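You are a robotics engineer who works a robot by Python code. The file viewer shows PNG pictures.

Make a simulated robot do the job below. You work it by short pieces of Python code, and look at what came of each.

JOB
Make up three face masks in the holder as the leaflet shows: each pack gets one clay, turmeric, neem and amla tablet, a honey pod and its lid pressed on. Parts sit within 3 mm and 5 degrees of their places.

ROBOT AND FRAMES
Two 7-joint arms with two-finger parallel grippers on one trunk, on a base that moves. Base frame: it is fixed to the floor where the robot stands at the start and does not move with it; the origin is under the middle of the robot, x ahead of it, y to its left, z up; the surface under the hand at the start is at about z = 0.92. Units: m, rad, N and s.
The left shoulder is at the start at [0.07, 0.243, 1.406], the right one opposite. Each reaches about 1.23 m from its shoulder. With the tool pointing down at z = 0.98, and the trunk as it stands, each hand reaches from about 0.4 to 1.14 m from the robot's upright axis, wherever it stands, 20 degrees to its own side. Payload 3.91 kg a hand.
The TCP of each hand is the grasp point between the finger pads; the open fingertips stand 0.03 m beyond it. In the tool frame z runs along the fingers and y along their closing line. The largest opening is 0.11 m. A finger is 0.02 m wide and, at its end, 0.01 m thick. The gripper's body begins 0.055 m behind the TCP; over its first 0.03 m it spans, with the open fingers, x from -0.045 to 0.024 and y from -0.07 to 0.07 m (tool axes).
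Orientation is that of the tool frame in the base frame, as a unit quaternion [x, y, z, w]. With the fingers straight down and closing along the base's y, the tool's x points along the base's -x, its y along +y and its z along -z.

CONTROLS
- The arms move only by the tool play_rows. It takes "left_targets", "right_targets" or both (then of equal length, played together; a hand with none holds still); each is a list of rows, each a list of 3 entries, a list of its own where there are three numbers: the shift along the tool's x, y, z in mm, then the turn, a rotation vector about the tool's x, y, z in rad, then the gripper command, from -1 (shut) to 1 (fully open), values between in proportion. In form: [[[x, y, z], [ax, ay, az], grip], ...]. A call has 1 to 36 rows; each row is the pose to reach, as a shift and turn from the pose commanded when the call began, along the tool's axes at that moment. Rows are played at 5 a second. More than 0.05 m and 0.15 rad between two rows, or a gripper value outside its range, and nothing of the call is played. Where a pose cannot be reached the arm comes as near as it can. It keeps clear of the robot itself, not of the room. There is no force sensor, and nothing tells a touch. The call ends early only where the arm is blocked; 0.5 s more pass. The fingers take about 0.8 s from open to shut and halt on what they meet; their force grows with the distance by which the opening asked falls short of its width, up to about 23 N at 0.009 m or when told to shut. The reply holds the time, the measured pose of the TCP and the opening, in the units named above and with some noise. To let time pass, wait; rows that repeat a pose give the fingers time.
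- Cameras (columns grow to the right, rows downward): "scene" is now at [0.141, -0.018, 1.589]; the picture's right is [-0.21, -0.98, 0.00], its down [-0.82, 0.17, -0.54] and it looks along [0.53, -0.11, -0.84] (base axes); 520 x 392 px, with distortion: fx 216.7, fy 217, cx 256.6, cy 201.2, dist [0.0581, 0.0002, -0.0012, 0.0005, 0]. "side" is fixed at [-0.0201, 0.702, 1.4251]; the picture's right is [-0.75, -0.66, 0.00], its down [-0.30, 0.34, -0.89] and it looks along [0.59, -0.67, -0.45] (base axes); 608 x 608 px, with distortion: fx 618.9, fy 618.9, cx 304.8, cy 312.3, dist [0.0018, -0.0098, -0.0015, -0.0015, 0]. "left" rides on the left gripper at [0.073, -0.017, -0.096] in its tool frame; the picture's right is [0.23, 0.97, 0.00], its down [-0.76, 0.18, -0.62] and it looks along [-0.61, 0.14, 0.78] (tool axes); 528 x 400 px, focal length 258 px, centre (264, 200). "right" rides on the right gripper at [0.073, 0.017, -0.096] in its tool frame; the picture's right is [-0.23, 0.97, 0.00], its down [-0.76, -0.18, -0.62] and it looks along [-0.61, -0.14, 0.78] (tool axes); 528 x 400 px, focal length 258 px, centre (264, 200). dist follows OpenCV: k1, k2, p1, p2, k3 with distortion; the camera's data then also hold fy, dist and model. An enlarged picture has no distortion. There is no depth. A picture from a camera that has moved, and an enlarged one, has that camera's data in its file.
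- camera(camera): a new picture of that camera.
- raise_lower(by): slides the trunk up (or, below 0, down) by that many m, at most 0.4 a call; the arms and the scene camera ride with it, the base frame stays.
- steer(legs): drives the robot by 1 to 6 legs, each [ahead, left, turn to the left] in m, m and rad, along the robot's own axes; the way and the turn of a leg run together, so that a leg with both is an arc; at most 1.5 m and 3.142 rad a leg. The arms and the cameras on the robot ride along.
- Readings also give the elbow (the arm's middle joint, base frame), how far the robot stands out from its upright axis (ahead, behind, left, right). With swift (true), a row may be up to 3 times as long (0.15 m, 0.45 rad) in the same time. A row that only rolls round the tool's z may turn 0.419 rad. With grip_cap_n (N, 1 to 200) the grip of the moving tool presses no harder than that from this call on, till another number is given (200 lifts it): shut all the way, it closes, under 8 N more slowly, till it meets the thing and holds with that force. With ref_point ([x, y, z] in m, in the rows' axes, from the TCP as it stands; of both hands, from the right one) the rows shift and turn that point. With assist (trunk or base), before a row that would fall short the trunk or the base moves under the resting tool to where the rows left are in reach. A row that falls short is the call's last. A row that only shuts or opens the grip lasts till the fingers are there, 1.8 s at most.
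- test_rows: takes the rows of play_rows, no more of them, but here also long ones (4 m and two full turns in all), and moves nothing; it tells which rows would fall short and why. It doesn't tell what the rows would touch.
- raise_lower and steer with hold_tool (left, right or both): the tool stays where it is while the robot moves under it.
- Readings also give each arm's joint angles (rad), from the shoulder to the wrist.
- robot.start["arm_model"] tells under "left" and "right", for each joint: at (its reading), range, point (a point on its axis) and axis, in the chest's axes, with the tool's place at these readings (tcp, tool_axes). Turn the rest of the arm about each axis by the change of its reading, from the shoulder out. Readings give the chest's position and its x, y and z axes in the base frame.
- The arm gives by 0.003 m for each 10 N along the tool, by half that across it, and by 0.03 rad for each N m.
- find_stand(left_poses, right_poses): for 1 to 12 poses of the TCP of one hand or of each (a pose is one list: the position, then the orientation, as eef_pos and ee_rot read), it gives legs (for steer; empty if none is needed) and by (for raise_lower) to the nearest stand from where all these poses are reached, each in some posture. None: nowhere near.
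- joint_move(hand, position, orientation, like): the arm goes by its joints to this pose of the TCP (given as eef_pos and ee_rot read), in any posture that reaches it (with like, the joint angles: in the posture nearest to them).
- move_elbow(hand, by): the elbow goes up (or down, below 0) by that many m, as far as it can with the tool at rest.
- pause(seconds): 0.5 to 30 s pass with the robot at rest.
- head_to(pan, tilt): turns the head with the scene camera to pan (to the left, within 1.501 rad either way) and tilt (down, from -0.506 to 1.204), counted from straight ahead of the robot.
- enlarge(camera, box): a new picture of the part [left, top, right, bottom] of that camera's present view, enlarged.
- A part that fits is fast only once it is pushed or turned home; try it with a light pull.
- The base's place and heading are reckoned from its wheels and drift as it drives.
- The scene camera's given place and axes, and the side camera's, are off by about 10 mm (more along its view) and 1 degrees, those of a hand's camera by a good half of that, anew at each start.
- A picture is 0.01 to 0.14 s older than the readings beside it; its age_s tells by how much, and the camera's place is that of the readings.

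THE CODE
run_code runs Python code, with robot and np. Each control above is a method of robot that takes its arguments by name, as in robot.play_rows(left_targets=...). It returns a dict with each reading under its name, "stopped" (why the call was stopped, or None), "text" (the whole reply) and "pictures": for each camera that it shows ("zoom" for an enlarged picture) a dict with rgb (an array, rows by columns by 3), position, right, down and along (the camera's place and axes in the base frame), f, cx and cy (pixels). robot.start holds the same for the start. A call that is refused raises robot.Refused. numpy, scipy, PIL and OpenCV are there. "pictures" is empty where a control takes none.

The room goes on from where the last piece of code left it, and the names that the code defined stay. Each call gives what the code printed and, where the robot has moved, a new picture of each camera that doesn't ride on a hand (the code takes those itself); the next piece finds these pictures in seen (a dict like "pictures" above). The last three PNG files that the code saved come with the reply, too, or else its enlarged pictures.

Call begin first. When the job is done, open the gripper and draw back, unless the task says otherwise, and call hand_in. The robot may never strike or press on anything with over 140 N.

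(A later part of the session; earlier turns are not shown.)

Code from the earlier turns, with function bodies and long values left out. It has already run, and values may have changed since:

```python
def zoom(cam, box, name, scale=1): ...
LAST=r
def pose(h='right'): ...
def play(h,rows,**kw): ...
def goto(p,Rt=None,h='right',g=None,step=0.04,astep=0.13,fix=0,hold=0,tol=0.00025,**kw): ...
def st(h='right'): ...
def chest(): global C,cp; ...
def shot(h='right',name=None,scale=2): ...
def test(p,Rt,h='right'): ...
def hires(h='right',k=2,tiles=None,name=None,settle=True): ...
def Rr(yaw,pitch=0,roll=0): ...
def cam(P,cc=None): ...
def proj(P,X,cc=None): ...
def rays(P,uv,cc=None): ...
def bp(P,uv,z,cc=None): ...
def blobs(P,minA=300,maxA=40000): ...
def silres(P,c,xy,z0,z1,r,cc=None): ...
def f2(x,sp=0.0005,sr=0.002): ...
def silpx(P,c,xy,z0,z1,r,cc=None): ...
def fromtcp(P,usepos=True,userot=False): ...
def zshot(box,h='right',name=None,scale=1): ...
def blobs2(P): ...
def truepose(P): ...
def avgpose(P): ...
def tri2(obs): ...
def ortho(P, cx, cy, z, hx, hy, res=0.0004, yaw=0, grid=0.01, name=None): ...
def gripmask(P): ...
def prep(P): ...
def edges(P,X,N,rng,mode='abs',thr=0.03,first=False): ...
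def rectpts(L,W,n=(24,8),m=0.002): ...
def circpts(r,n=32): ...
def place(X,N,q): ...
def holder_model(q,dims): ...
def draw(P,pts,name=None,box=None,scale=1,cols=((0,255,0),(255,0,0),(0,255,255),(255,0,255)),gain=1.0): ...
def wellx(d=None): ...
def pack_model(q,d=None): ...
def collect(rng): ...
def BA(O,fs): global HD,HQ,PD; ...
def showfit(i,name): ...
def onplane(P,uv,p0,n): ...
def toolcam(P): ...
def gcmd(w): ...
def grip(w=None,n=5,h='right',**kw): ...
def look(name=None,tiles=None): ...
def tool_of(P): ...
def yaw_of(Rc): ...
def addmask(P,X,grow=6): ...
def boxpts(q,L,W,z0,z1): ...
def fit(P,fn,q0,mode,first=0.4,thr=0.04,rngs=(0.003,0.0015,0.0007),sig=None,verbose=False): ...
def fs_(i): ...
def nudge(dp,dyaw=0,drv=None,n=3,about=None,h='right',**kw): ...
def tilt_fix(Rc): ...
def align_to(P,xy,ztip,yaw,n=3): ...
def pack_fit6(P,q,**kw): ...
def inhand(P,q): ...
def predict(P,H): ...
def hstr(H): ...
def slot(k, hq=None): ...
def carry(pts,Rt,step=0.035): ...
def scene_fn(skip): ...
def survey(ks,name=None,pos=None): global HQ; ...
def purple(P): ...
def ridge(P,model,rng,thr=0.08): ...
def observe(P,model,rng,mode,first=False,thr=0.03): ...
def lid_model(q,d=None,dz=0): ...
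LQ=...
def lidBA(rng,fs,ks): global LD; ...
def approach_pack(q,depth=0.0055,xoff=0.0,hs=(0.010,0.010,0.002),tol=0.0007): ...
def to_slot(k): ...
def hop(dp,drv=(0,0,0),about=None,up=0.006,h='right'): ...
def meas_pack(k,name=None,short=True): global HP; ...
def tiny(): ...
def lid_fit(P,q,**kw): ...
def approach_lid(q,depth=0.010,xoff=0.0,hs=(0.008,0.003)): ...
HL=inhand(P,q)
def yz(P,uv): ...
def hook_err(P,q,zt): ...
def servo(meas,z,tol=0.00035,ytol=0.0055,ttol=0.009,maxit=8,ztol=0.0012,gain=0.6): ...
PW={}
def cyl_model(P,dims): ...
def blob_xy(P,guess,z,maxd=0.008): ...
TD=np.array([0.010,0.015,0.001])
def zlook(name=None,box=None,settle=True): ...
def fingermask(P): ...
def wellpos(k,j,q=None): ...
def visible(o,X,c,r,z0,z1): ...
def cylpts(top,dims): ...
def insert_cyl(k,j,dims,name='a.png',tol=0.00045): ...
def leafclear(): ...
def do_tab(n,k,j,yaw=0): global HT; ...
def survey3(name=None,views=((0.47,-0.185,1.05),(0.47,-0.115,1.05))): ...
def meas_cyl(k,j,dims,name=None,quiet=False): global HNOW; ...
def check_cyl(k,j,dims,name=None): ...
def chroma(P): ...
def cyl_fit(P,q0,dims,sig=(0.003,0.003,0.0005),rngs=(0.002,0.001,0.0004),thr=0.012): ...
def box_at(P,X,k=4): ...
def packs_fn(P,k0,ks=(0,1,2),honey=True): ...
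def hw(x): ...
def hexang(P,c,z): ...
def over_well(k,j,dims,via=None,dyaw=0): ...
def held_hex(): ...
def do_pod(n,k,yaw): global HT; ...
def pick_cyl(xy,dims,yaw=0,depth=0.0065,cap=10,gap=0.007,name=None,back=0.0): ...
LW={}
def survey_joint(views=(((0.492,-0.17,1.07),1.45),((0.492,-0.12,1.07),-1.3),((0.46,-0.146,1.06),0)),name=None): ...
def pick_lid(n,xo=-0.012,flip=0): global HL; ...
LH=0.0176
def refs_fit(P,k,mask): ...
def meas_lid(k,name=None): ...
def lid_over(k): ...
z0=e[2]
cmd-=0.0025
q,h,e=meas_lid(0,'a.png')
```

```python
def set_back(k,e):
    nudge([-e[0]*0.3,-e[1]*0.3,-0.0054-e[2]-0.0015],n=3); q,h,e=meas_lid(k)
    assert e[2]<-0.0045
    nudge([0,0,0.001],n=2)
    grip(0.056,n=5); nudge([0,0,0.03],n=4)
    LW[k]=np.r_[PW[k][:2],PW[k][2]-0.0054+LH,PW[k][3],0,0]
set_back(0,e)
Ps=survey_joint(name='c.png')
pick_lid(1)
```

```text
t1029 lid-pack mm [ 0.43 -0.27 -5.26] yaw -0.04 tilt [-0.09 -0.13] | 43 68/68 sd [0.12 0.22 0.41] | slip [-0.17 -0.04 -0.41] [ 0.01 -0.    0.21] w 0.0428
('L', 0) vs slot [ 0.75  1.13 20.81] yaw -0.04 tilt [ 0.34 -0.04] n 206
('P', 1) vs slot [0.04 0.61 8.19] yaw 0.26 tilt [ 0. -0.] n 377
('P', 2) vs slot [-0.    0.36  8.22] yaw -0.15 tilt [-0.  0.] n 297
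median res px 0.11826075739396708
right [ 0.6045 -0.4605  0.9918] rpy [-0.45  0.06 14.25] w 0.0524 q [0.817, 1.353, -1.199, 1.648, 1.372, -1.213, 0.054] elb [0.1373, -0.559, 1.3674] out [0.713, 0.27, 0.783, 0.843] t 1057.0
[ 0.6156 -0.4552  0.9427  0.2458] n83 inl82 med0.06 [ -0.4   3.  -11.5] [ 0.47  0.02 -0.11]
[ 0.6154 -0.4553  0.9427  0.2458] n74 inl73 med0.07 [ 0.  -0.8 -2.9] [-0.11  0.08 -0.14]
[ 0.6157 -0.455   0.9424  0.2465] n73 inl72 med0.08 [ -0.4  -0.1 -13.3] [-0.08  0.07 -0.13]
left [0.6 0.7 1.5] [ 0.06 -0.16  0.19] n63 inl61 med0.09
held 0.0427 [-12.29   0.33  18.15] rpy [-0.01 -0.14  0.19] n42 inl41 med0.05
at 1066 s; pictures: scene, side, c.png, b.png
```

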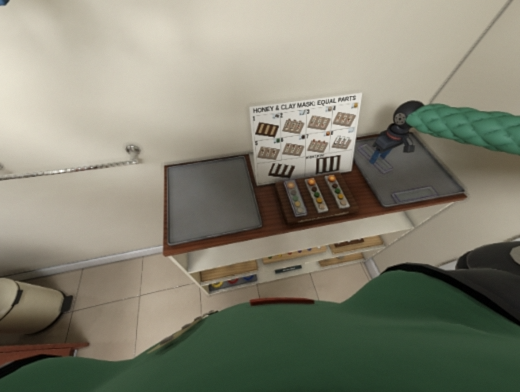

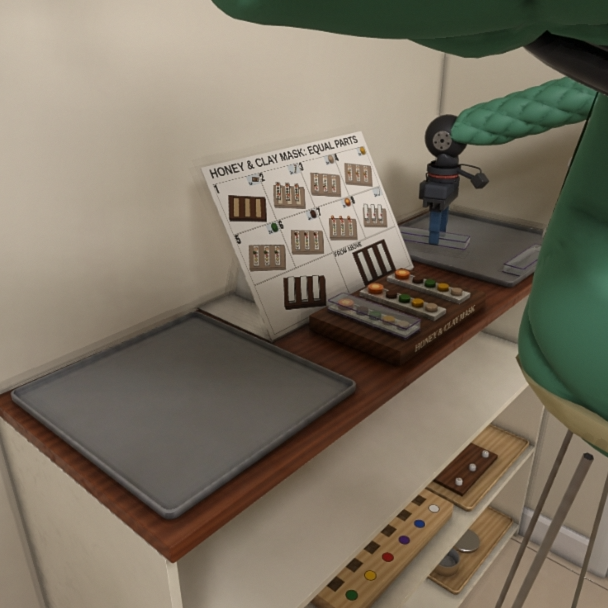

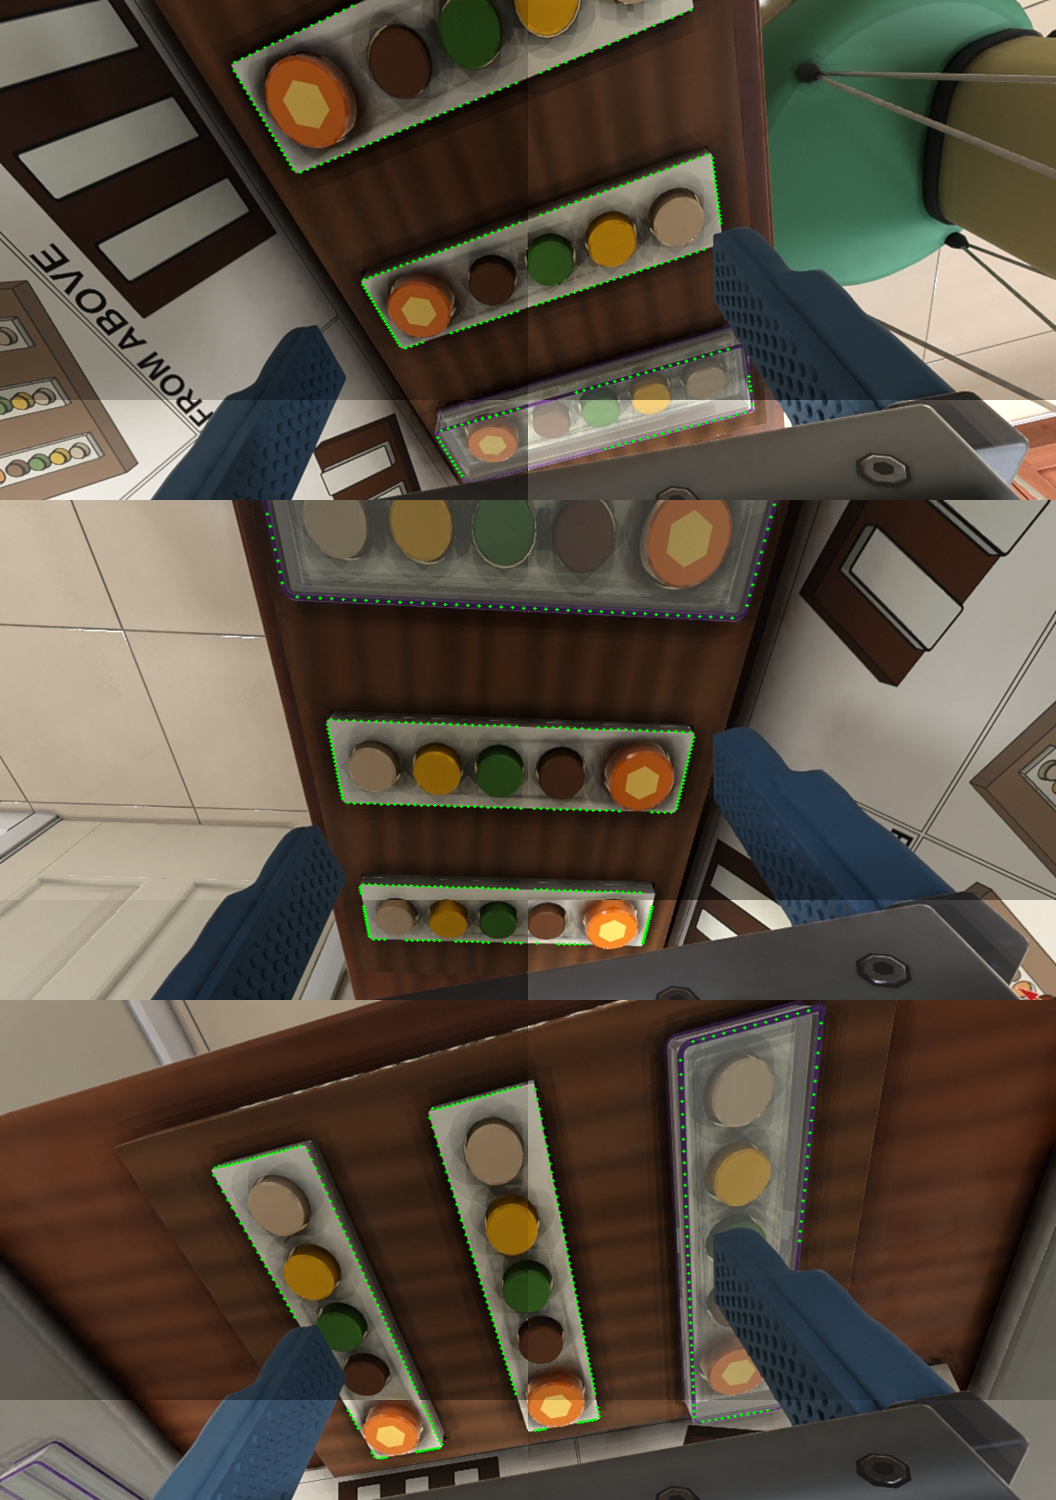

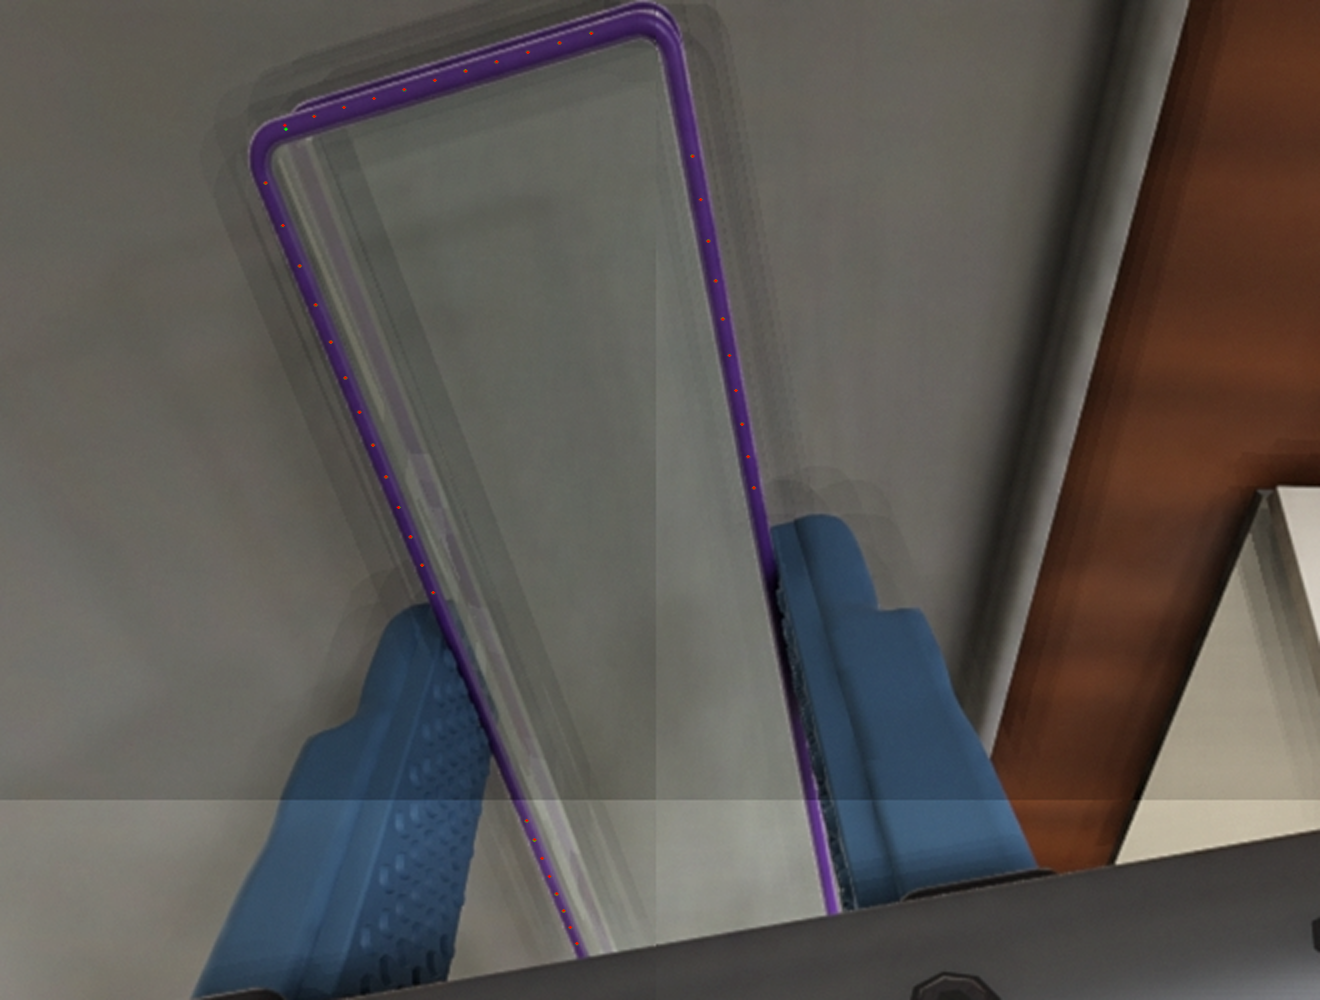

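```python
print(PW, LW, LQ, HL)
print(pose())
```

```text
{0: array([ 0.49356405, -0.06027514,  0.95738506, -0.00446115]), 1: array([ 0.49239649, -0.14592758,  0.95739002,  0.0002776 ]), 2: array([ 0.49199098, -0.23117274,  0.95742445, -0.00696326])} {0: array([ 0.49347071, -0.06041139,  0.97001216, -0.00495324,  0.00584843, -0.00071493])} {1: array([ 0.61623293, -0.45554345,  0.94158026,  0.24469855]), 2: array([ 0.66394161, -0.55534809,  0.94162705, -0.00605435]), 3: array([ 0.42113638, -0.53209584,  0.94154836,  1.56705967])} (array([-0.01228849,  0.00032735,  0.01815414]), Rotation.from_matrix(array([[-0.99999111,  0.00339511,  0.00250104],
                            [ 0.00339532,  0.99999423,  0.00008119],
                            [-0.00250075,  0.00008968, -0.99999687]])))
(array([ 0.6028, -0.4591,  0.9861]), Rotation.from_matrix(array([[-0.97073625, -0.24013782, -0.00222646],
                            [-0.24014182,  0.97073625,  0.00174279],
                            [ 0.00174279,  0.00222646, -0.999996  ]])))
at 1066 s; pictures: none, as the robot has not moved
```

```python
k=2
lid_over(k)
q,h,e=meas_lid(k,'a.png')
```

```text
right [ 0.4802 -0.2311  1.0096] rpy [ 0.   -0.11 -0.23] w 0.0427 q [0.738, 1.356, -1.22, 2.168, 1.154, -1.279, 0.846] elb [0.131, -0.5591, 1.3602] out [0.659, 0.27, 0.784, 0.852] t 1072.8
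t1073 lid-pack mm [ 1.03  1.06 17.06] yaw 0.46 tilt [ 0.   -0.13] | 43 61/61 sd [1.99 0.08 0.33] | slip [-0.3   0.02 -0.41] [ 0.07 -0.01  0.03] w 0.0427
at 1073 s; pictures: scene, side, a.png
```

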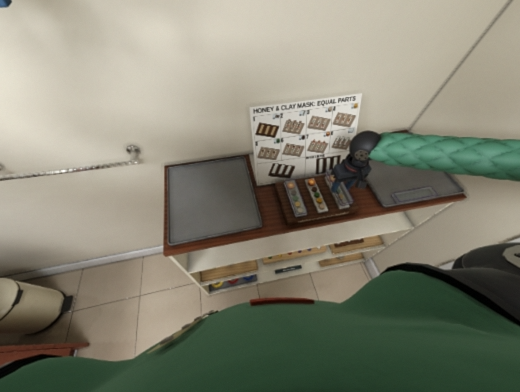

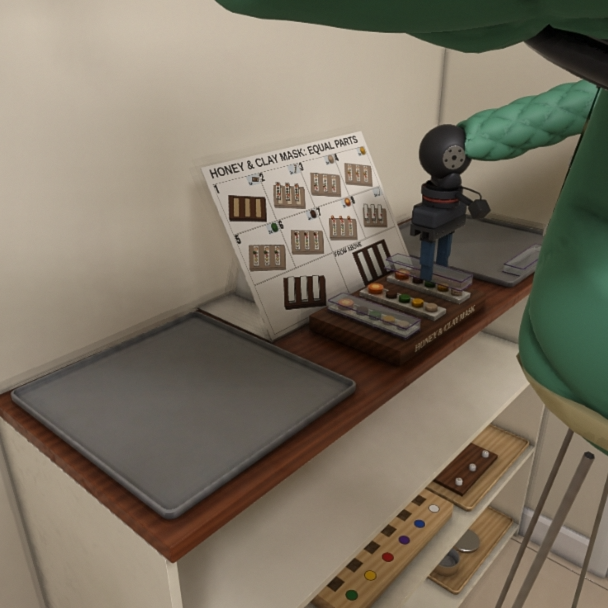

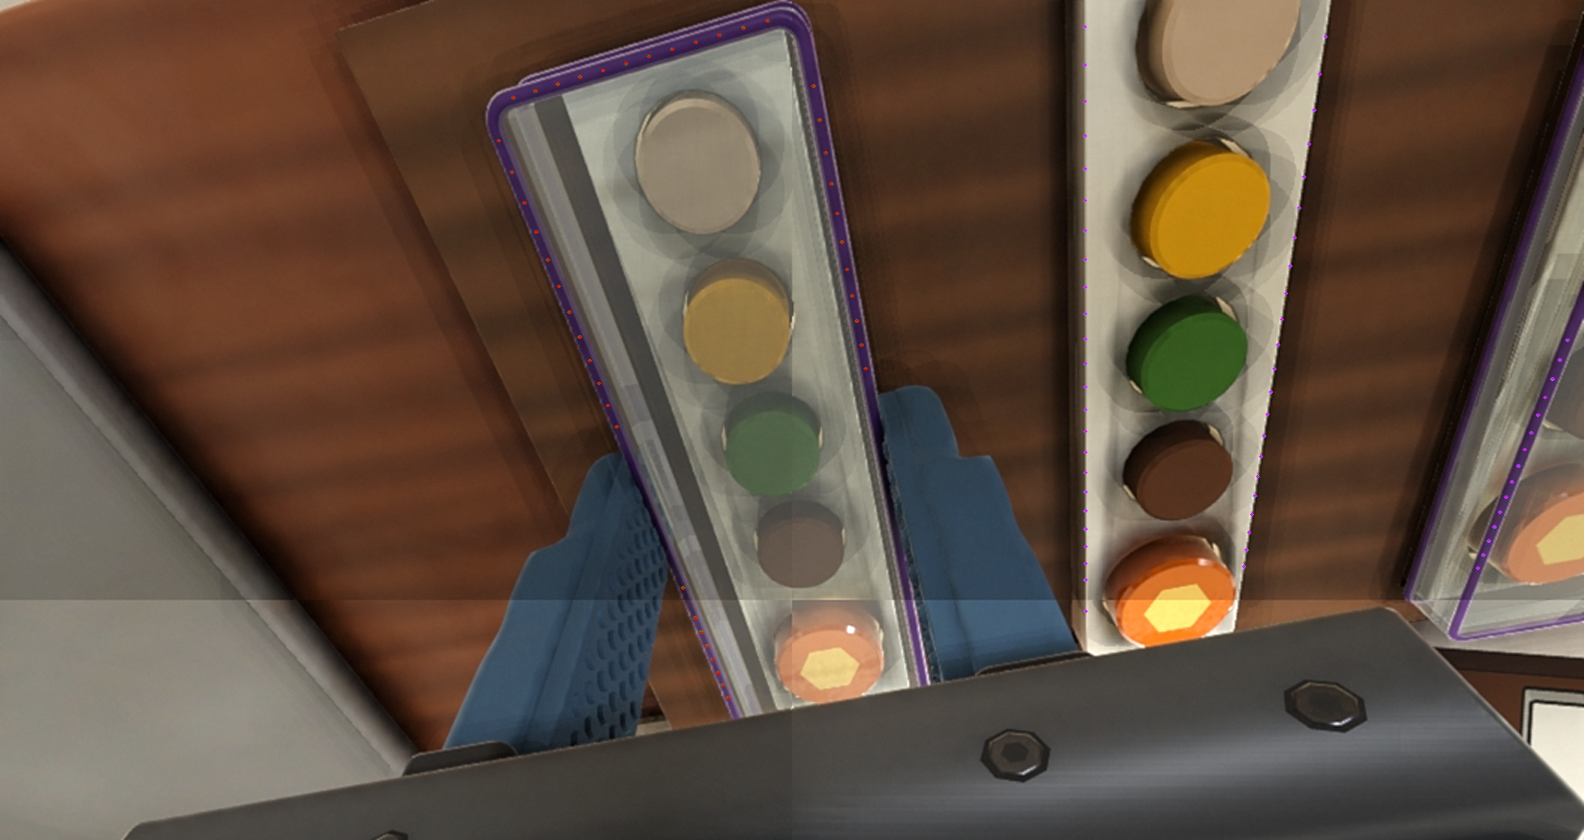

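```python
TABP={}
def tab_fit(P,q0,sig=(0.001,0.001,0.00002)):
    return cyl_fit(fingermask(P),q0,TD,sig=sig,rngs=(0.0012,0.0007,0.0004))
ims=[]
for kk in (1,2):
  for j in range(4):
    w=wellpos(kk,j)+[0,0,0.008]; out=[]
    for P in Ps:
        q_,i_=tab_fit(P,w); out.append(np.r_[(q_-w)[:2]*1000,i_['inl'],i_['n']])
    out=np.array(out); print(kk,j,w.round(4),out.round(2).tolist())
    good=out[:,2]>20
    TABP[kk,j]=w+np.r_[np.average(out[good,:2],axis=0,weights=out[good,2])/1000,0]
P=look(); q0=predict(P,HL)
h,j_=refs_fit(P,2,boxpts(q0,0.160,0.044,-LH,0.001)); print((h[:4]-PW[2])*1000)
pts=[]
for kk in (1,2):
  for j in range(4):
    w=TABP[kk,j]+np.r_[0,(h[:3]-PW[2][:3])[1:]]
    q_,i_=tab_fit(P,w,sig=(0.002,0.001,0.00002)); print(kk,j,((q_-w)*1000).round(2),fs_(i_)); pts+= [i_['uv'],i_['m']]
draw(P,pts,'a.png',box=(0,0,1056,560),scale=1.5,gain=1.3)
```

```text
1 0 [ 0.4329 -0.1459  0.9654] [[0.07, 0.61, 59.0, 98.0], [0.09, 0.47, 58.0, 84.0], [0.03, 0.55, 68.0, 80.0]]
1 1 [ 0.4599 -0.1459  0.9654] [[0.42, -0.13, 64.0, 86.0], [0.41, -0.0, 66.0, 87.0], [0.36, -0.02, 52.0, 73.0]]
1 2 [ 0.4869 -0.1459  0.9654] [[0.14, -0.47, 45.0, 67.0], [0.08, -0.56, 60.0, 81.0], [0.09, -0.56, 58.0, 73.0]]
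1 3 [ 0.5139 -0.1459  0.9654] [[0.02, -0.25, 68.0, 80.0], [-0.0, -0.41, 70.0, 88.0], [0.0, -0.34, 55.0, 68.0]]
2 0 [ 0.4325 -0.2308  0.9654] [[0.0, 0.0, 0.0, 0.0], [-0.34, 0.67, 55.0, 71.0], [-0.26, 0.83, 67.0, 87.0]]
2 1 [ 0.4595 -0.2309  0.9654] [[1.0, 0.06, 15.0, 16.0], [0.69, -0.3, 61.0, 68.0], [0.61, -0.36, 72.0, 82.0]]
2 2 [ 0.4865 -0.2311  0.9654] [[-0.04, 0.49, 34.0, 57.0], [0.21, 0.05, 62.0, 71.0], [0.11, 0.02, 40.0, 56.0]]
2 3 [ 0.5135 -0.2313  0.9654] [[-0.81, 0.28, 49.0, 85.0], [-0.91, 0.27, 48.0, 52.0], [-1.06, 0.21, 43.0, 60.0]]
[ 0.01794518 -0.30205732 -0.49348274 -0.28793979]
1 0 [-0.47  0.08 -0.  ] n58 inl33 med0.28
1 1 [-0.51  0.01 -0.  ] n91 inl69 med0.16
1 2 [-0.41  0.07  0.  ] n80 inl67 med0.13
1 3 [-0.47  0.07 -0.  ] n91 inl73 med0.18
2 0 [-0.48 -0.06  0.  ] n93 inl62 med0.37
2 1 [-0.47 -0.19  0.  ] n81 inl60 med0.21
2 2 [-0.39 -0.17 -0.  ] n74 inl58 med0.29
2 3 [-0.46 -0.02 -0.  ] n73 inl59 med0.15
at 1074 s; pictures: scene, side, a.png
```

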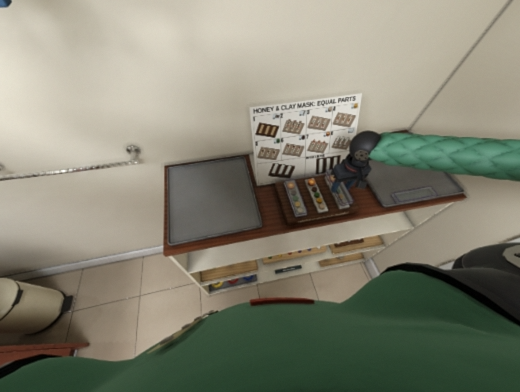

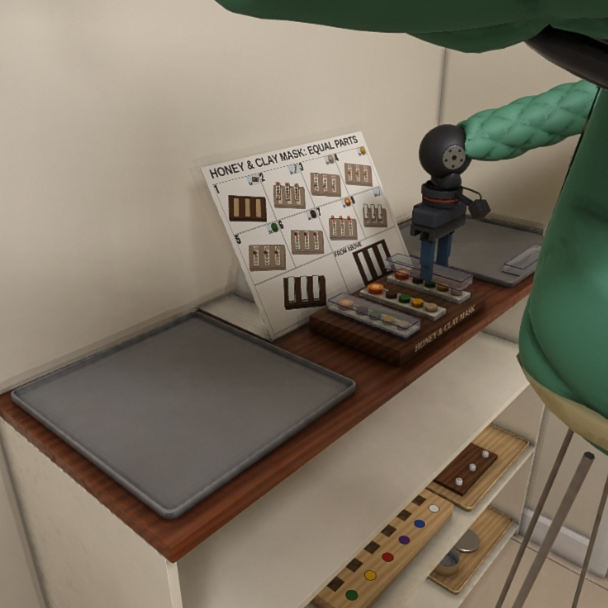

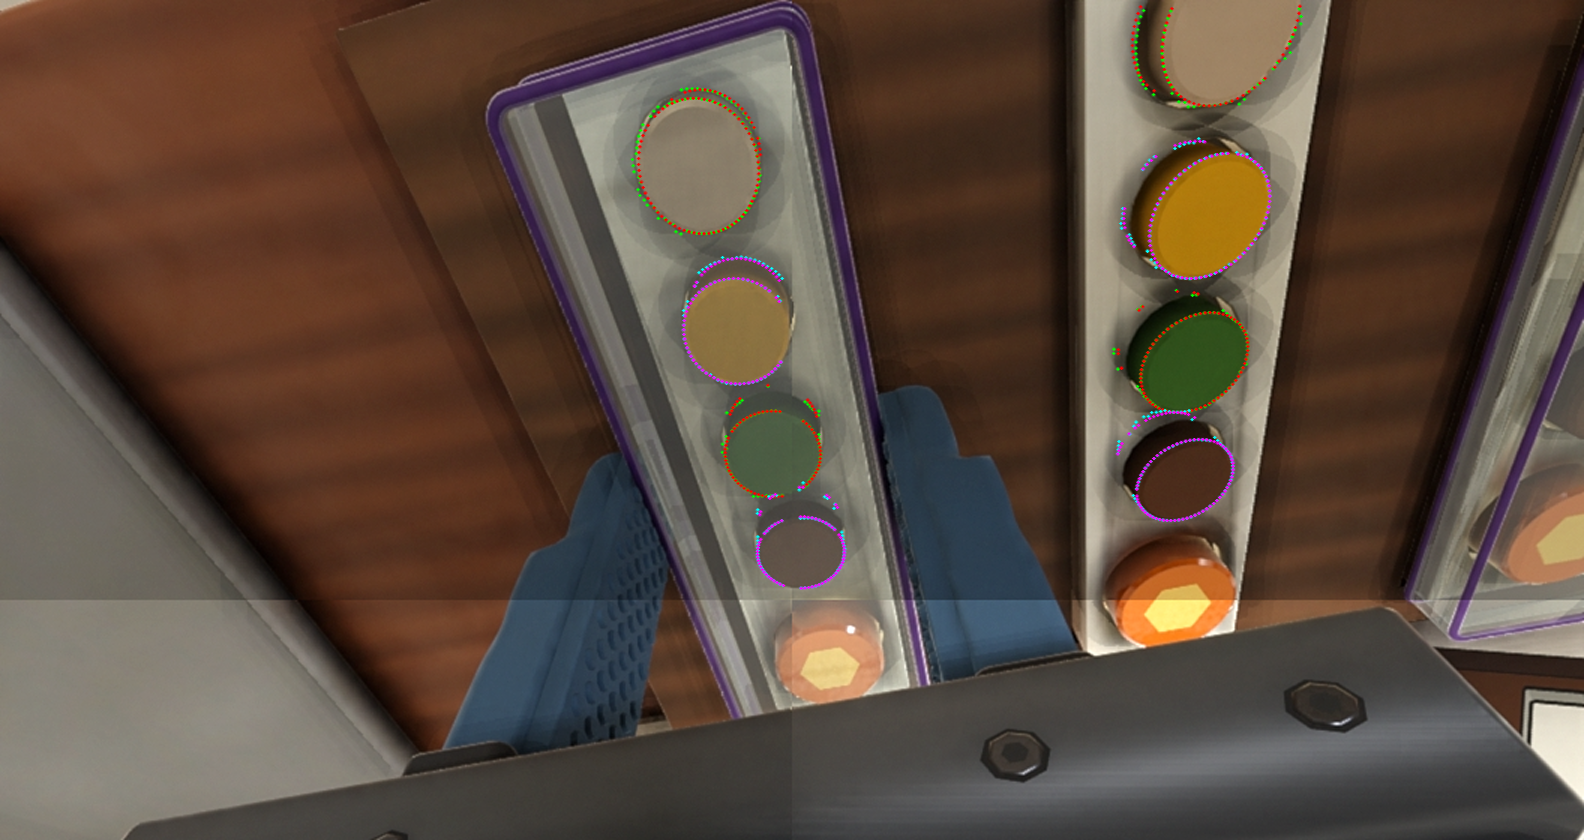

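```python
def meas_lid(k,name=None):
    P=look(); q0=predict(P,HL)
    q,i=lid_fit(P,q0,sig=[0.001,0.001,0.001,0.01,0.003,0.01],rngs=(0.001,0.0006)); H=inhand(P,q)
    h,j=refs_fit(P,k,boxpts(q0,0.160,0.044,-LH,0.001))
    D=[]
    for (kk,jj),w0 in TABP.items():
        if kk in LW or (kk,jj)==(1,0): continue
        w=w0+(h[:3]-PW[k][:3]); q_,i_=tab_fit(P,w,sig=(0.002,0.001,0.00002))
        if i_['inl']>30: D.append(np.r_[q_[:2]-w[:2],kk==k])
    D=np.array(D); own=D[D[:,2]>0]
    print('   tabs dx',(D[:,0]*1000).round(2),'own dy',(own[:,1]*1000).round(2))
    if j['sd'][0]>0.0005: h[0]+=np.median(D[:,0])
    qq=q0 if np.abs(H[0]-HL[0]).max()<0.0005 and np.abs(q[4:]-q0[4:]).max()<0.008 else q
    bot=place(np.array([[0,0,-LH]]),np.zeros((1,3)),qq)[0][0]
    e=np.r_[bot-h[:3],qq[3]-h[3]]
    print('t%.0f'%LAST['t'],'lid-pack mm',(e[:3]*1000).round(2),'yaw',np.degrees(e[3]).round(2),'tilt',np.degrees(qq[4:]-h[4:]).round(2),'|',i['inl'],'%d/%d'%(j['inl'],j['n']),'sd',(j['sd']*1000).round(2),'| slip',((H[0]-HL[0])*1000).round(2),np.degrees(q[3:]-q0[3:]).round(2),'w',LAST['right_width'])
    if name: draw(P,[i['uv'],i['m'],j['uv'],j['m']],name,box=(0,0,1056,560),scale=1.5,gain=1.3)
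    meas_lid.P=P
    return np.r_[bot,qq[3:]],h,e
q,h,e=meas_lid(k)
nudge([-e[0],-e[1],0.008-e[2]],drv=[0,0,-e[3]*0.8],about=q[:3],n=4)
q,h,e=meas_lid(k)
P=meas_lid.P; q0=predict(P,HL)
draw(P,[proj(P,lid_model(q0)[0]),proj(P,lid_model(q0,dz=-LH)[0])],'a.png',box=(290,0,590,160),scale=5,gain=1.5)
```

```text
tabs dx [-0.51 -0.41 -0.48 -0.49 -0.48 -0.38 -0.45] own dy [-0.05 -0.19 -0.18 -0.02]
t1074 lid-pack mm [ 1.49  1.04 17.11] yaw 0.45 tilt [-0.   -0.14] | 43 61/61 sd [1.99 0.08 0.33] | slip [-0.29  0.03 -0.43] [ 0.07 -0.01 -0.01] w 0.0427
   tabs dx [-0.51 -0.39 -0.39 -0.53 -0.52 -0.36 -0.41] own dy [-0.09 -0.23 -0.25 -0.07]
t1076 lid-pack mm [-0.89  0.26  8.62] yaw -0.06 tilt [ 0.01 -0.07] | 44 55/55 sd [1.99 0.08 0.33] | slip [-0.28 -0.01 -0.37] [ 0.03 -0.01  0.11] w 0.0427
at 1076 s; pictures: scene, side, a.png
```

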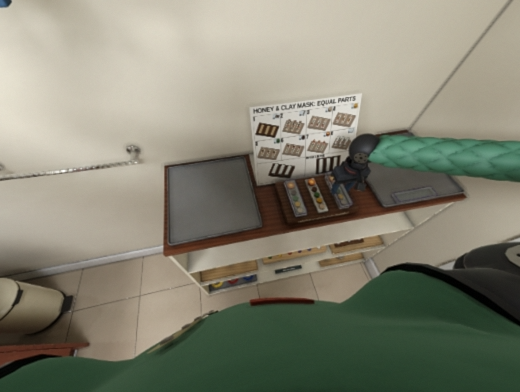

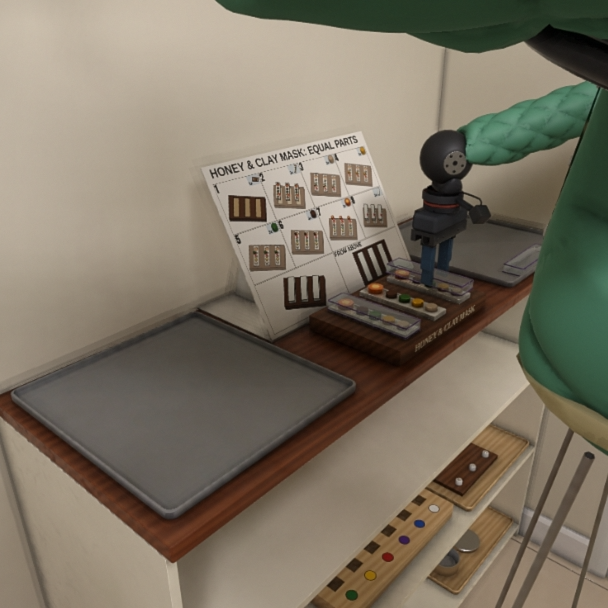

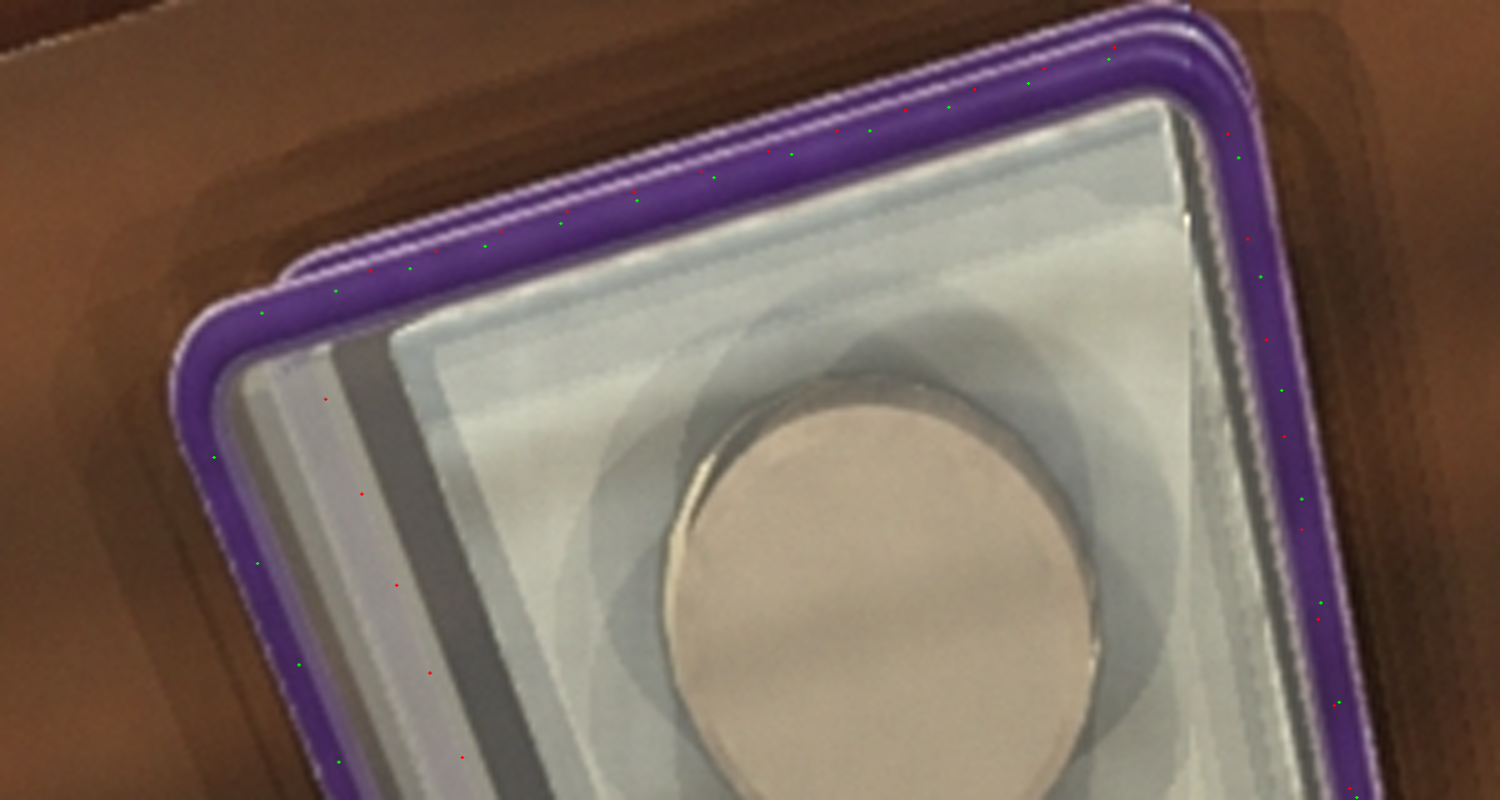

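```python
HL=(HL[0]+np.array([-0.00014,0,-0.0002]),HL[1])
ok,q,h,e=servo(lambda:meas_lid(k,'a.png'),0.002,ztol=0.001,tol=0.0003)
print(ok); st()
```

```text
tabs dx [-0.49 -0.37 -0.36 -0.52 -0.51 -0.32 -0.34] own dy [-0.1  -0.25 -0.27 -0.11]
t1077 lid-pack mm [-0.8   0.27  8.86] yaw -0.07 tilt [ 0.01 -0.08] | 43 55/55 sd [1.99 0.08 0.33] | slip [-0.13  0.03 -0.3 ] [ 0.07 -0.01 -0.01] w 0.0427
   tabs dx [-0.45 -0.34 -0.28 -0.53 -0.48 -0.25 -0.25] own dy [-0.24 -0.42 -0.41 -0.28]
t1078 lid-pack mm [-0.4  -0.56  2.24] yaw -0.04 tilt [-0.03 -0.02] | 39 46/46 sd [2.   0.09 0.33] | slip [-0.11  0.03 -0.31] [ 0.06 -0.01 -0.03] w 0.0427
   tabs dx [-0.44 -0.34 -0.26 -0.52 -0.46 -0.21 -0.25] own dy [-0.25 -0.43 -0.42 -0.27]
t1079 lid-pack mm [-0.37 -0.58  2.26] yaw -0.04 tilt [-0.02 -0.02] | 40 46/46 sd [2.   0.09 0.33] | slip [-0.12  0.03 -0.35] [ 0.07 -0.01 -0.05] w 0.0427
   tabs dx [-0.77 -0.65 -0.59 -0.89 -0.86 -0.7  -0.68] own dy [-0.12 -0.29 -0.3  -0.16]
t1081 lid-pack mm [ 0.51 -0.11  2.3 ] yaw -0.09 tilt [ 0.03 -0.12] | 39 46/46 sd [2.   0.09 0.33] | slip [-0.11  0.03 -0.34] [ 0.07 -0.01 -0.04] w 0.0427
   tabs dx [-1.79 -1.68 -1.56 -1.85 -1.81 -1.6  -1.58] own dy [-0.3  -0.39 -0.39 -0.25]
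t1082 lid-pack mm [-0.17  0.48  1.83] yaw -0.08 tilt [-0.   -0.11] | 38 47/47 sd [2.   0.09 0.33] | slip [-0.11  0.06 -0.41] [ 0.1  -0.01 -0.11] w 0.0427
   tabs dx [-0.99 -0.88 -0.83 -1.07 -1.06 -0.84 -0.84] own dy [-0.2  -0.37 -0.35 -0.22]
t1084 lid-pack mm [ 0.13 -0.65  1.51] yaw -0.09 tilt [ 0.03 -0.07] | 37 47/47 sd [2.   0.09 0.33] | slip [ 0.15  0.02 -0.33] [ 0.07 -0.01 -0.07] w 0.0427
   tabs dx [-0.33 -0.2  -0.1  -0.42 -0.36 -0.12 -0.12] own dy [-0.22 -0.38 -0.36 -0.25]
t1085 lid-pack mm [-0.39  0.27  2.28] yaw -0.07 tilt [-0.03 -0.09] | 38 47/47 sd [2.   0.09 0.33] | slip [-0.11  0.03 -0.33] [ 0.07 -0.01 -0.05] w 0.0427
   tabs dx [-0.37 -0.23 -0.15 -0.47 -0.39 -0.18 -0.15] own dy [-0.2  -0.37 -0.39 -0.26]
t1087 lid-pack mm [-0.42  0.23  2.26] yaw -0.07 tilt [-0.03 -0.09] | 36 47/47 sd [2.   0.09 0.33] | slip [ 0.14  0.03 -0.35] [ 0.08 -0.01 -0.08] w 0.0427
   tabs dx [-0.32 -0.22 -0.14 -0.42 -0.38 -0.19 -0.18] own dy [-0.15 -0.3  -0.32 -0.21]
t1088 lid-pack mm [-0.06  0.73  2.61] yaw -0.1 tilt [-0.02 -0.12] | 40 46/46 sd [2.   0.09 0.33] | slip [-0.12  0.03 -0.31] [ 0.06 -0.01 -0.01] w 0.0427
False
right [ 0.479  -0.2309  0.9945] rpy [ 0.    0.   -0.69] w 0.0427 q [0.75, 1.349, -1.262, 2.152, 1.14, -1.255, 0.859] elb [0.1342, -0.5628, 1.3553] out [0.659, 0.27, 0.784, 0.851] t 1088.1
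at 1088 s; pictures: scene, side, a.png
```

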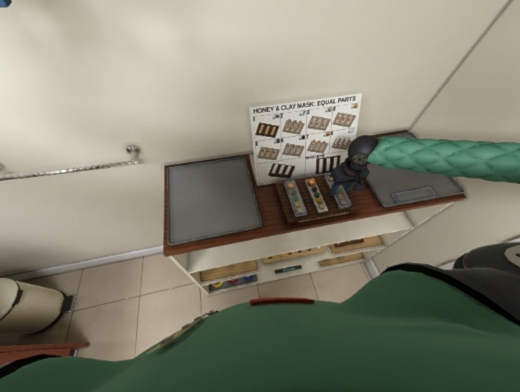

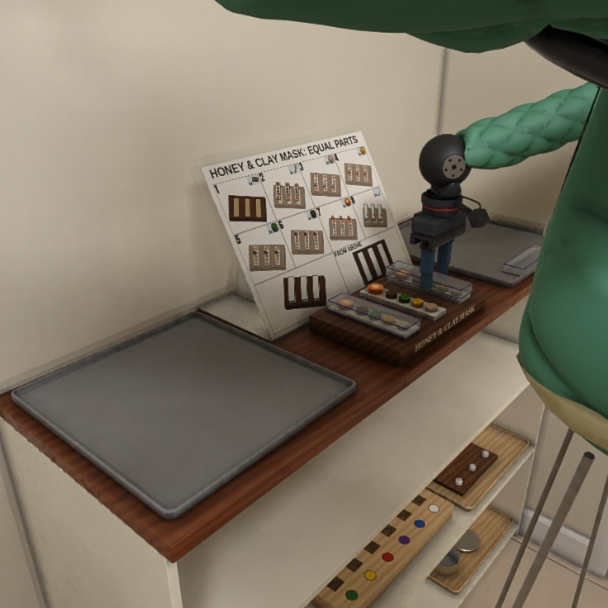

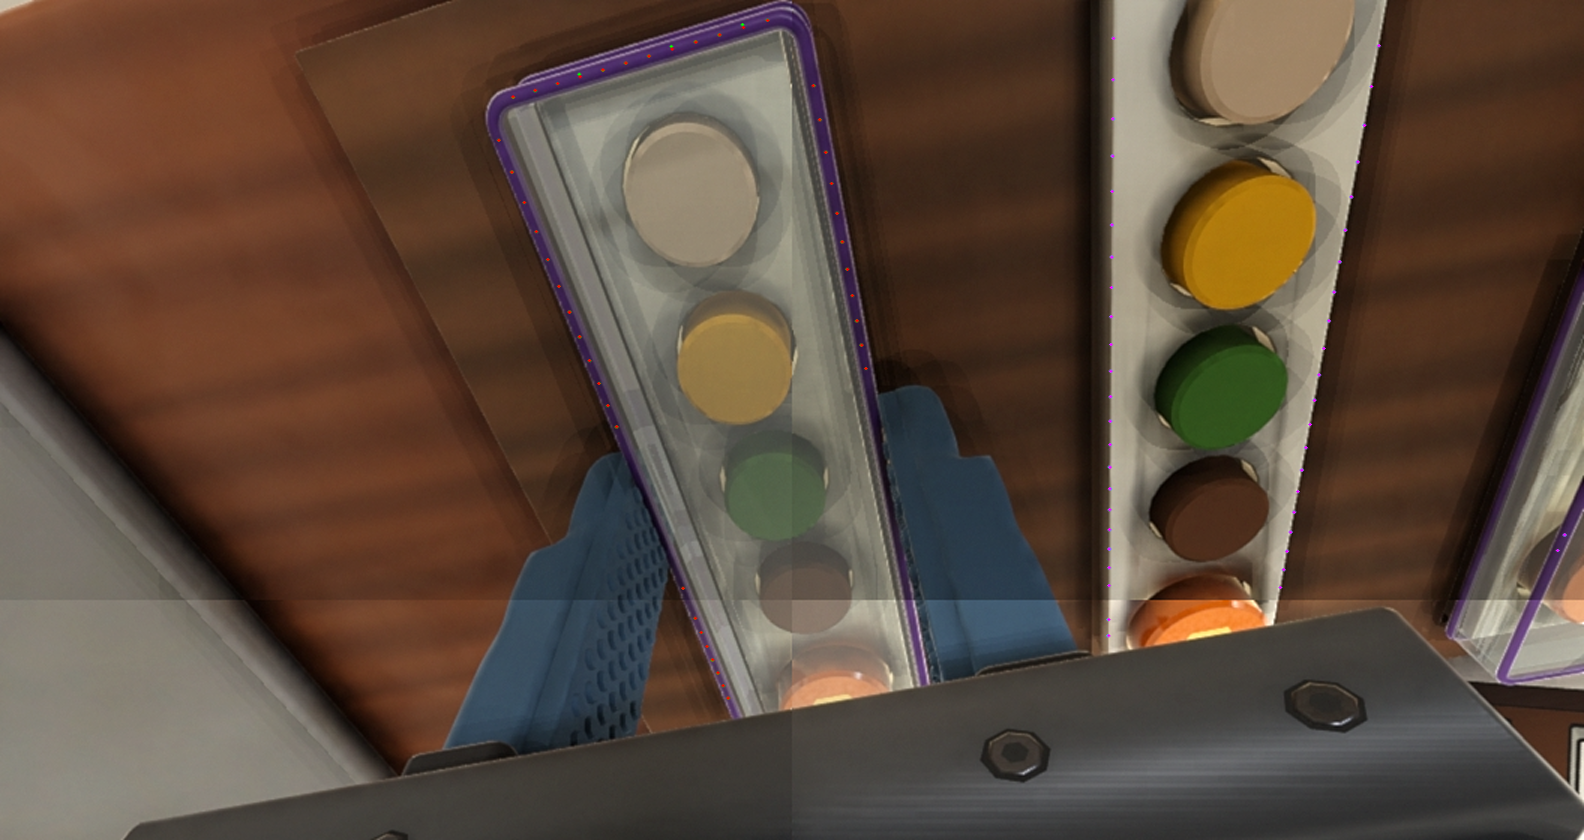

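```python
def meas_lid(k,name=None):
    P=look(); q0=predict(P,HL)
    q,i=lid_fit(P,q0,sig=[0.001,0.001,0.001,0.01,0.003,0.01],rngs=(0.001,0.0006)); H=inhand(P,q)
    h,j=refs_fit(P,k,boxpts(q0,0.160,0.044,-LH,0.001))
    D=[]
    for (kk,jj),w0 in TABP.items():
        if kk!=k: continue
        w=w0+(h[:3]-PW[k][:3]); q_,i_=tab_fit(P,w,sig=(0.002,0.001,0.00002))
        if i_['inl']>30: D.append(q_[:2]-w[:2])
    D=np.array(D); d=np.median(D,axis=0)
    h[0]+=d[0]*(1 if j['sd'][0]>0.0005 else 0.7); h[1]+=0.8*d[1]
    qq=q0 if np.abs(H[0]-HL[0]).max()<0.0006 and np.abs(q[4:]-q0[4:]).max()<0.008 else q
    bot=place(np.array([[0,0,-LH]]),np.zeros((1,3)),qq)[0][0]
    e=np.r_[bot-h[:3],qq[3]-h[3]]
    print('t%.0f'%LAST['t'],'lid-pack mm',(e[:3]*1000).round(2),'yaw',np.degrees(e[3]).round(2),'tilt',np.degrees(qq[4:]-h[4:]).round(2),'|',i['inl'],'%d/%d'%(j['inl'],j['n']),'tabs',len(D),(d*1000).round(2),'| slip',((H[0]-HL[0])*1000).round(2),np.degrees(q[3:]-q0[3:]).round(2),'w',LAST['right_width'])
    if name: draw(P,[i['uv'],i['m'],j['uv'],j['m']],name,box=(0,0,1056,560),scale=1.5,gain=1.3)
    meas_lid.P=P
    return np.r_[bot,qq[3:]],h,e
ok,q,h,e=servo(lambda:meas_lid(k,'a.png'),0.002,ztol=0.001,tol=0.00035,maxit=10,gain=0.5)
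print(ok); st()
```

```text
t1089 lid-pack mm [-0.03  0.93  2.62] yaw -0.11 tilt [-0.02 -0.12] | 38 46/46 tabs 4 [-0.28 -0.28] | slip [-0.1   0.05 -0.37] [ 0.08 -0.01 -0.06] w 0.0427
t1090 lid-pack mm [0.57 0.3  0.73] yaw -0.09 tilt [ 0.01 -0.11] | 37 45/45 tabs 4 [-0.04 -0.31] | slip [-0.1   0.05 -0.4 ] [ 0.08 -0.01 -0.1 ] w 0.0427
t1092 lid-pack mm [-0.16 -0.59  1.58] yaw -0.1 tilt [ 0.01 -0.11] | 38 45/45 tabs 4 [-0.51 -0.32] | slip [-0.12  0.05 -0.4 ] [ 0.1  -0.01 -0.14] w 0.0427
t1093 lid-pack mm [ 0.14 -0.15  1.98] yaw -0.08 tilt [ 0.01 -0.09] | 38 45/45 tabs 4 [-0.52 -0.3 ] | slip [-0.11  0.04 -0.38] [ 0.08 -0.01 -0.1 ] w 0.0427
True
right [ 0.4804 -0.2322  0.9932] rpy [ 0.    0.   -0.69] w 0.0427 q [0.75, 1.349, -1.262, 2.15, 1.14, -1.253, 0.857] elb [0.133, -0.5576, 1.3588] out [0.659, 0.27, 0.784, 0.851] t 1092.9
at 1093 s; pictures: scene, side, a.png
```

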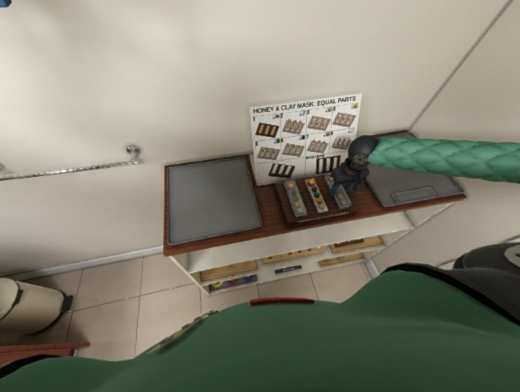

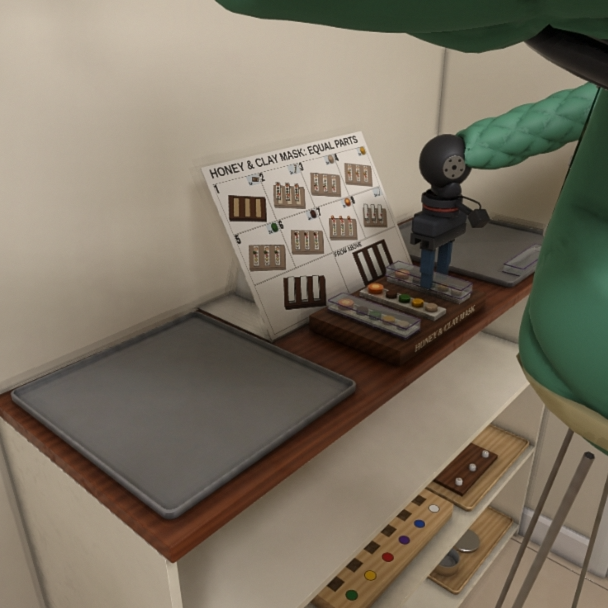

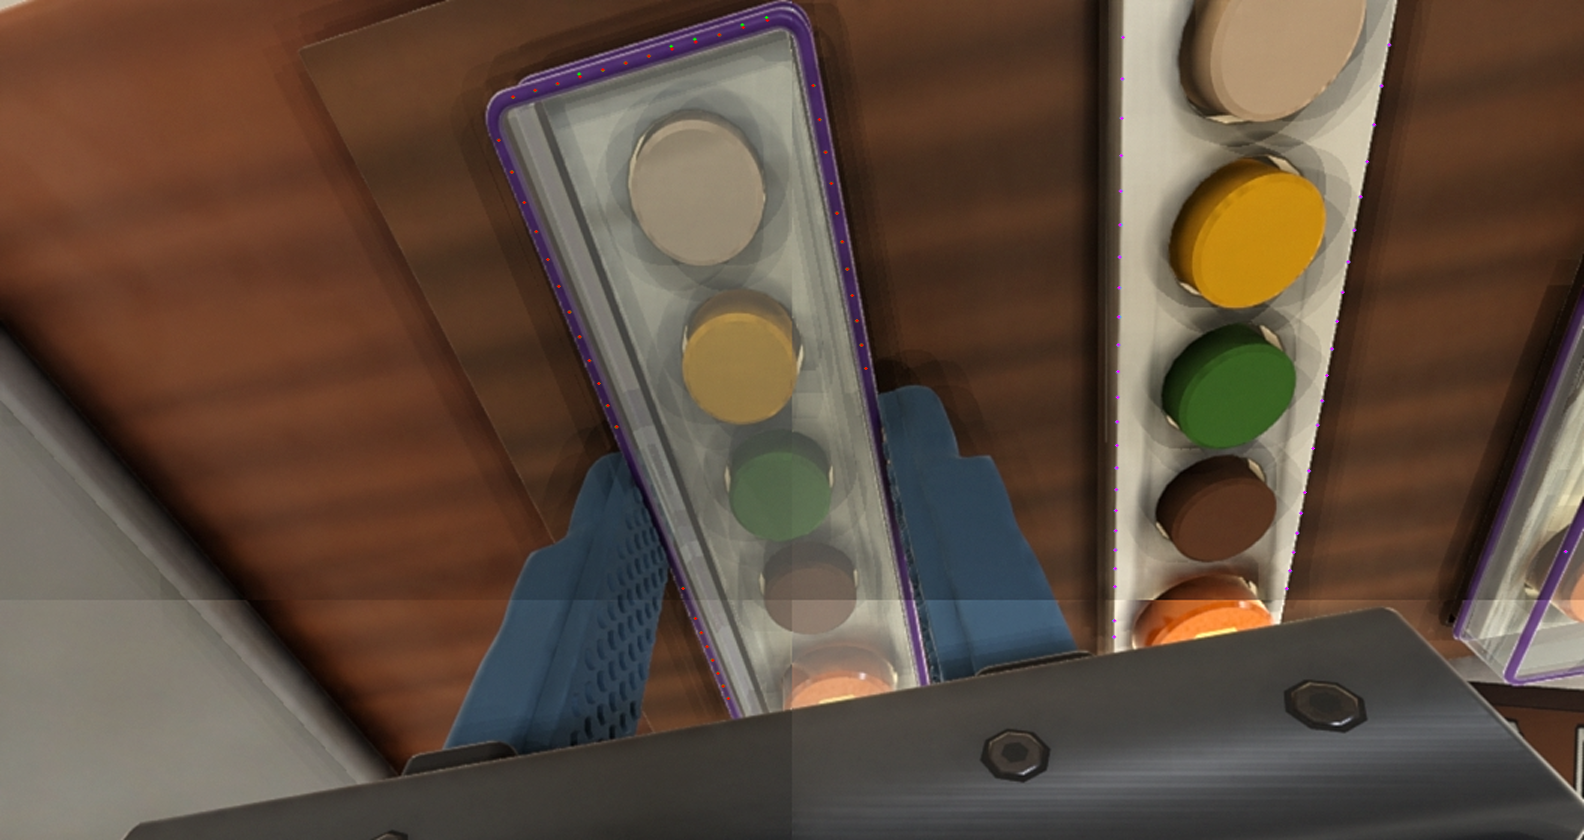

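```python
for dz in (0.0032,0.002,0.002):
    z0=e[2]
    nudge([-0.25*e[0],-0.25*e[1],-dz],n=3)
    q,h,e=meas_lid(k,'a.png')
    if z0-e[2]<dz*0.45 or abs(q[5]-h[5])>0.015: print('not following'); break
st()
```

```text
t1094 lid-pack mm [ 0.49 -0.26 -0.3 ] yaw -0.11 tilt [-0.02 -0.13] | 37 43/43 tabs 4 [-0.44 -0.37] | slip [ 0.15  0.01 -0.3 ] [ 0.06 -0.01  0.  ] w 0.0427
t1096 lid-pack mm [-0.8  -0.44 -2.73] yaw -0.08 tilt [ 0.01 -0.07] | 39 43/43 tabs 4 [ 0.02 -0.34] | slip [ 0.18  0.   -0.29] [ 0.05 -0.01  0.01] w 0.0427
t1097 lid-pack mm [-0.13  0.5  -3.98] yaw -0.1 tilt [ 0.03 -0.12] | 39 43/43 tabs 4 [-0.41 -0.35] | slip [ 0.19 -0.03 -0.21] [ 0.   -0.    0.14] w 0.0427
right [ 0.4785 -0.2316  0.9881] rpy [ 0.    0.   -0.69] w 0.0427 q [0.744, 1.344, -1.265, 2.145, 1.131, -1.248, 0.859] elb [0.1339, -0.5607, 1.3549] out [0.659, 0.27, 0.784, 0.85] t 1097.3
at 1097 s; pictures: scene, side, a.png
```

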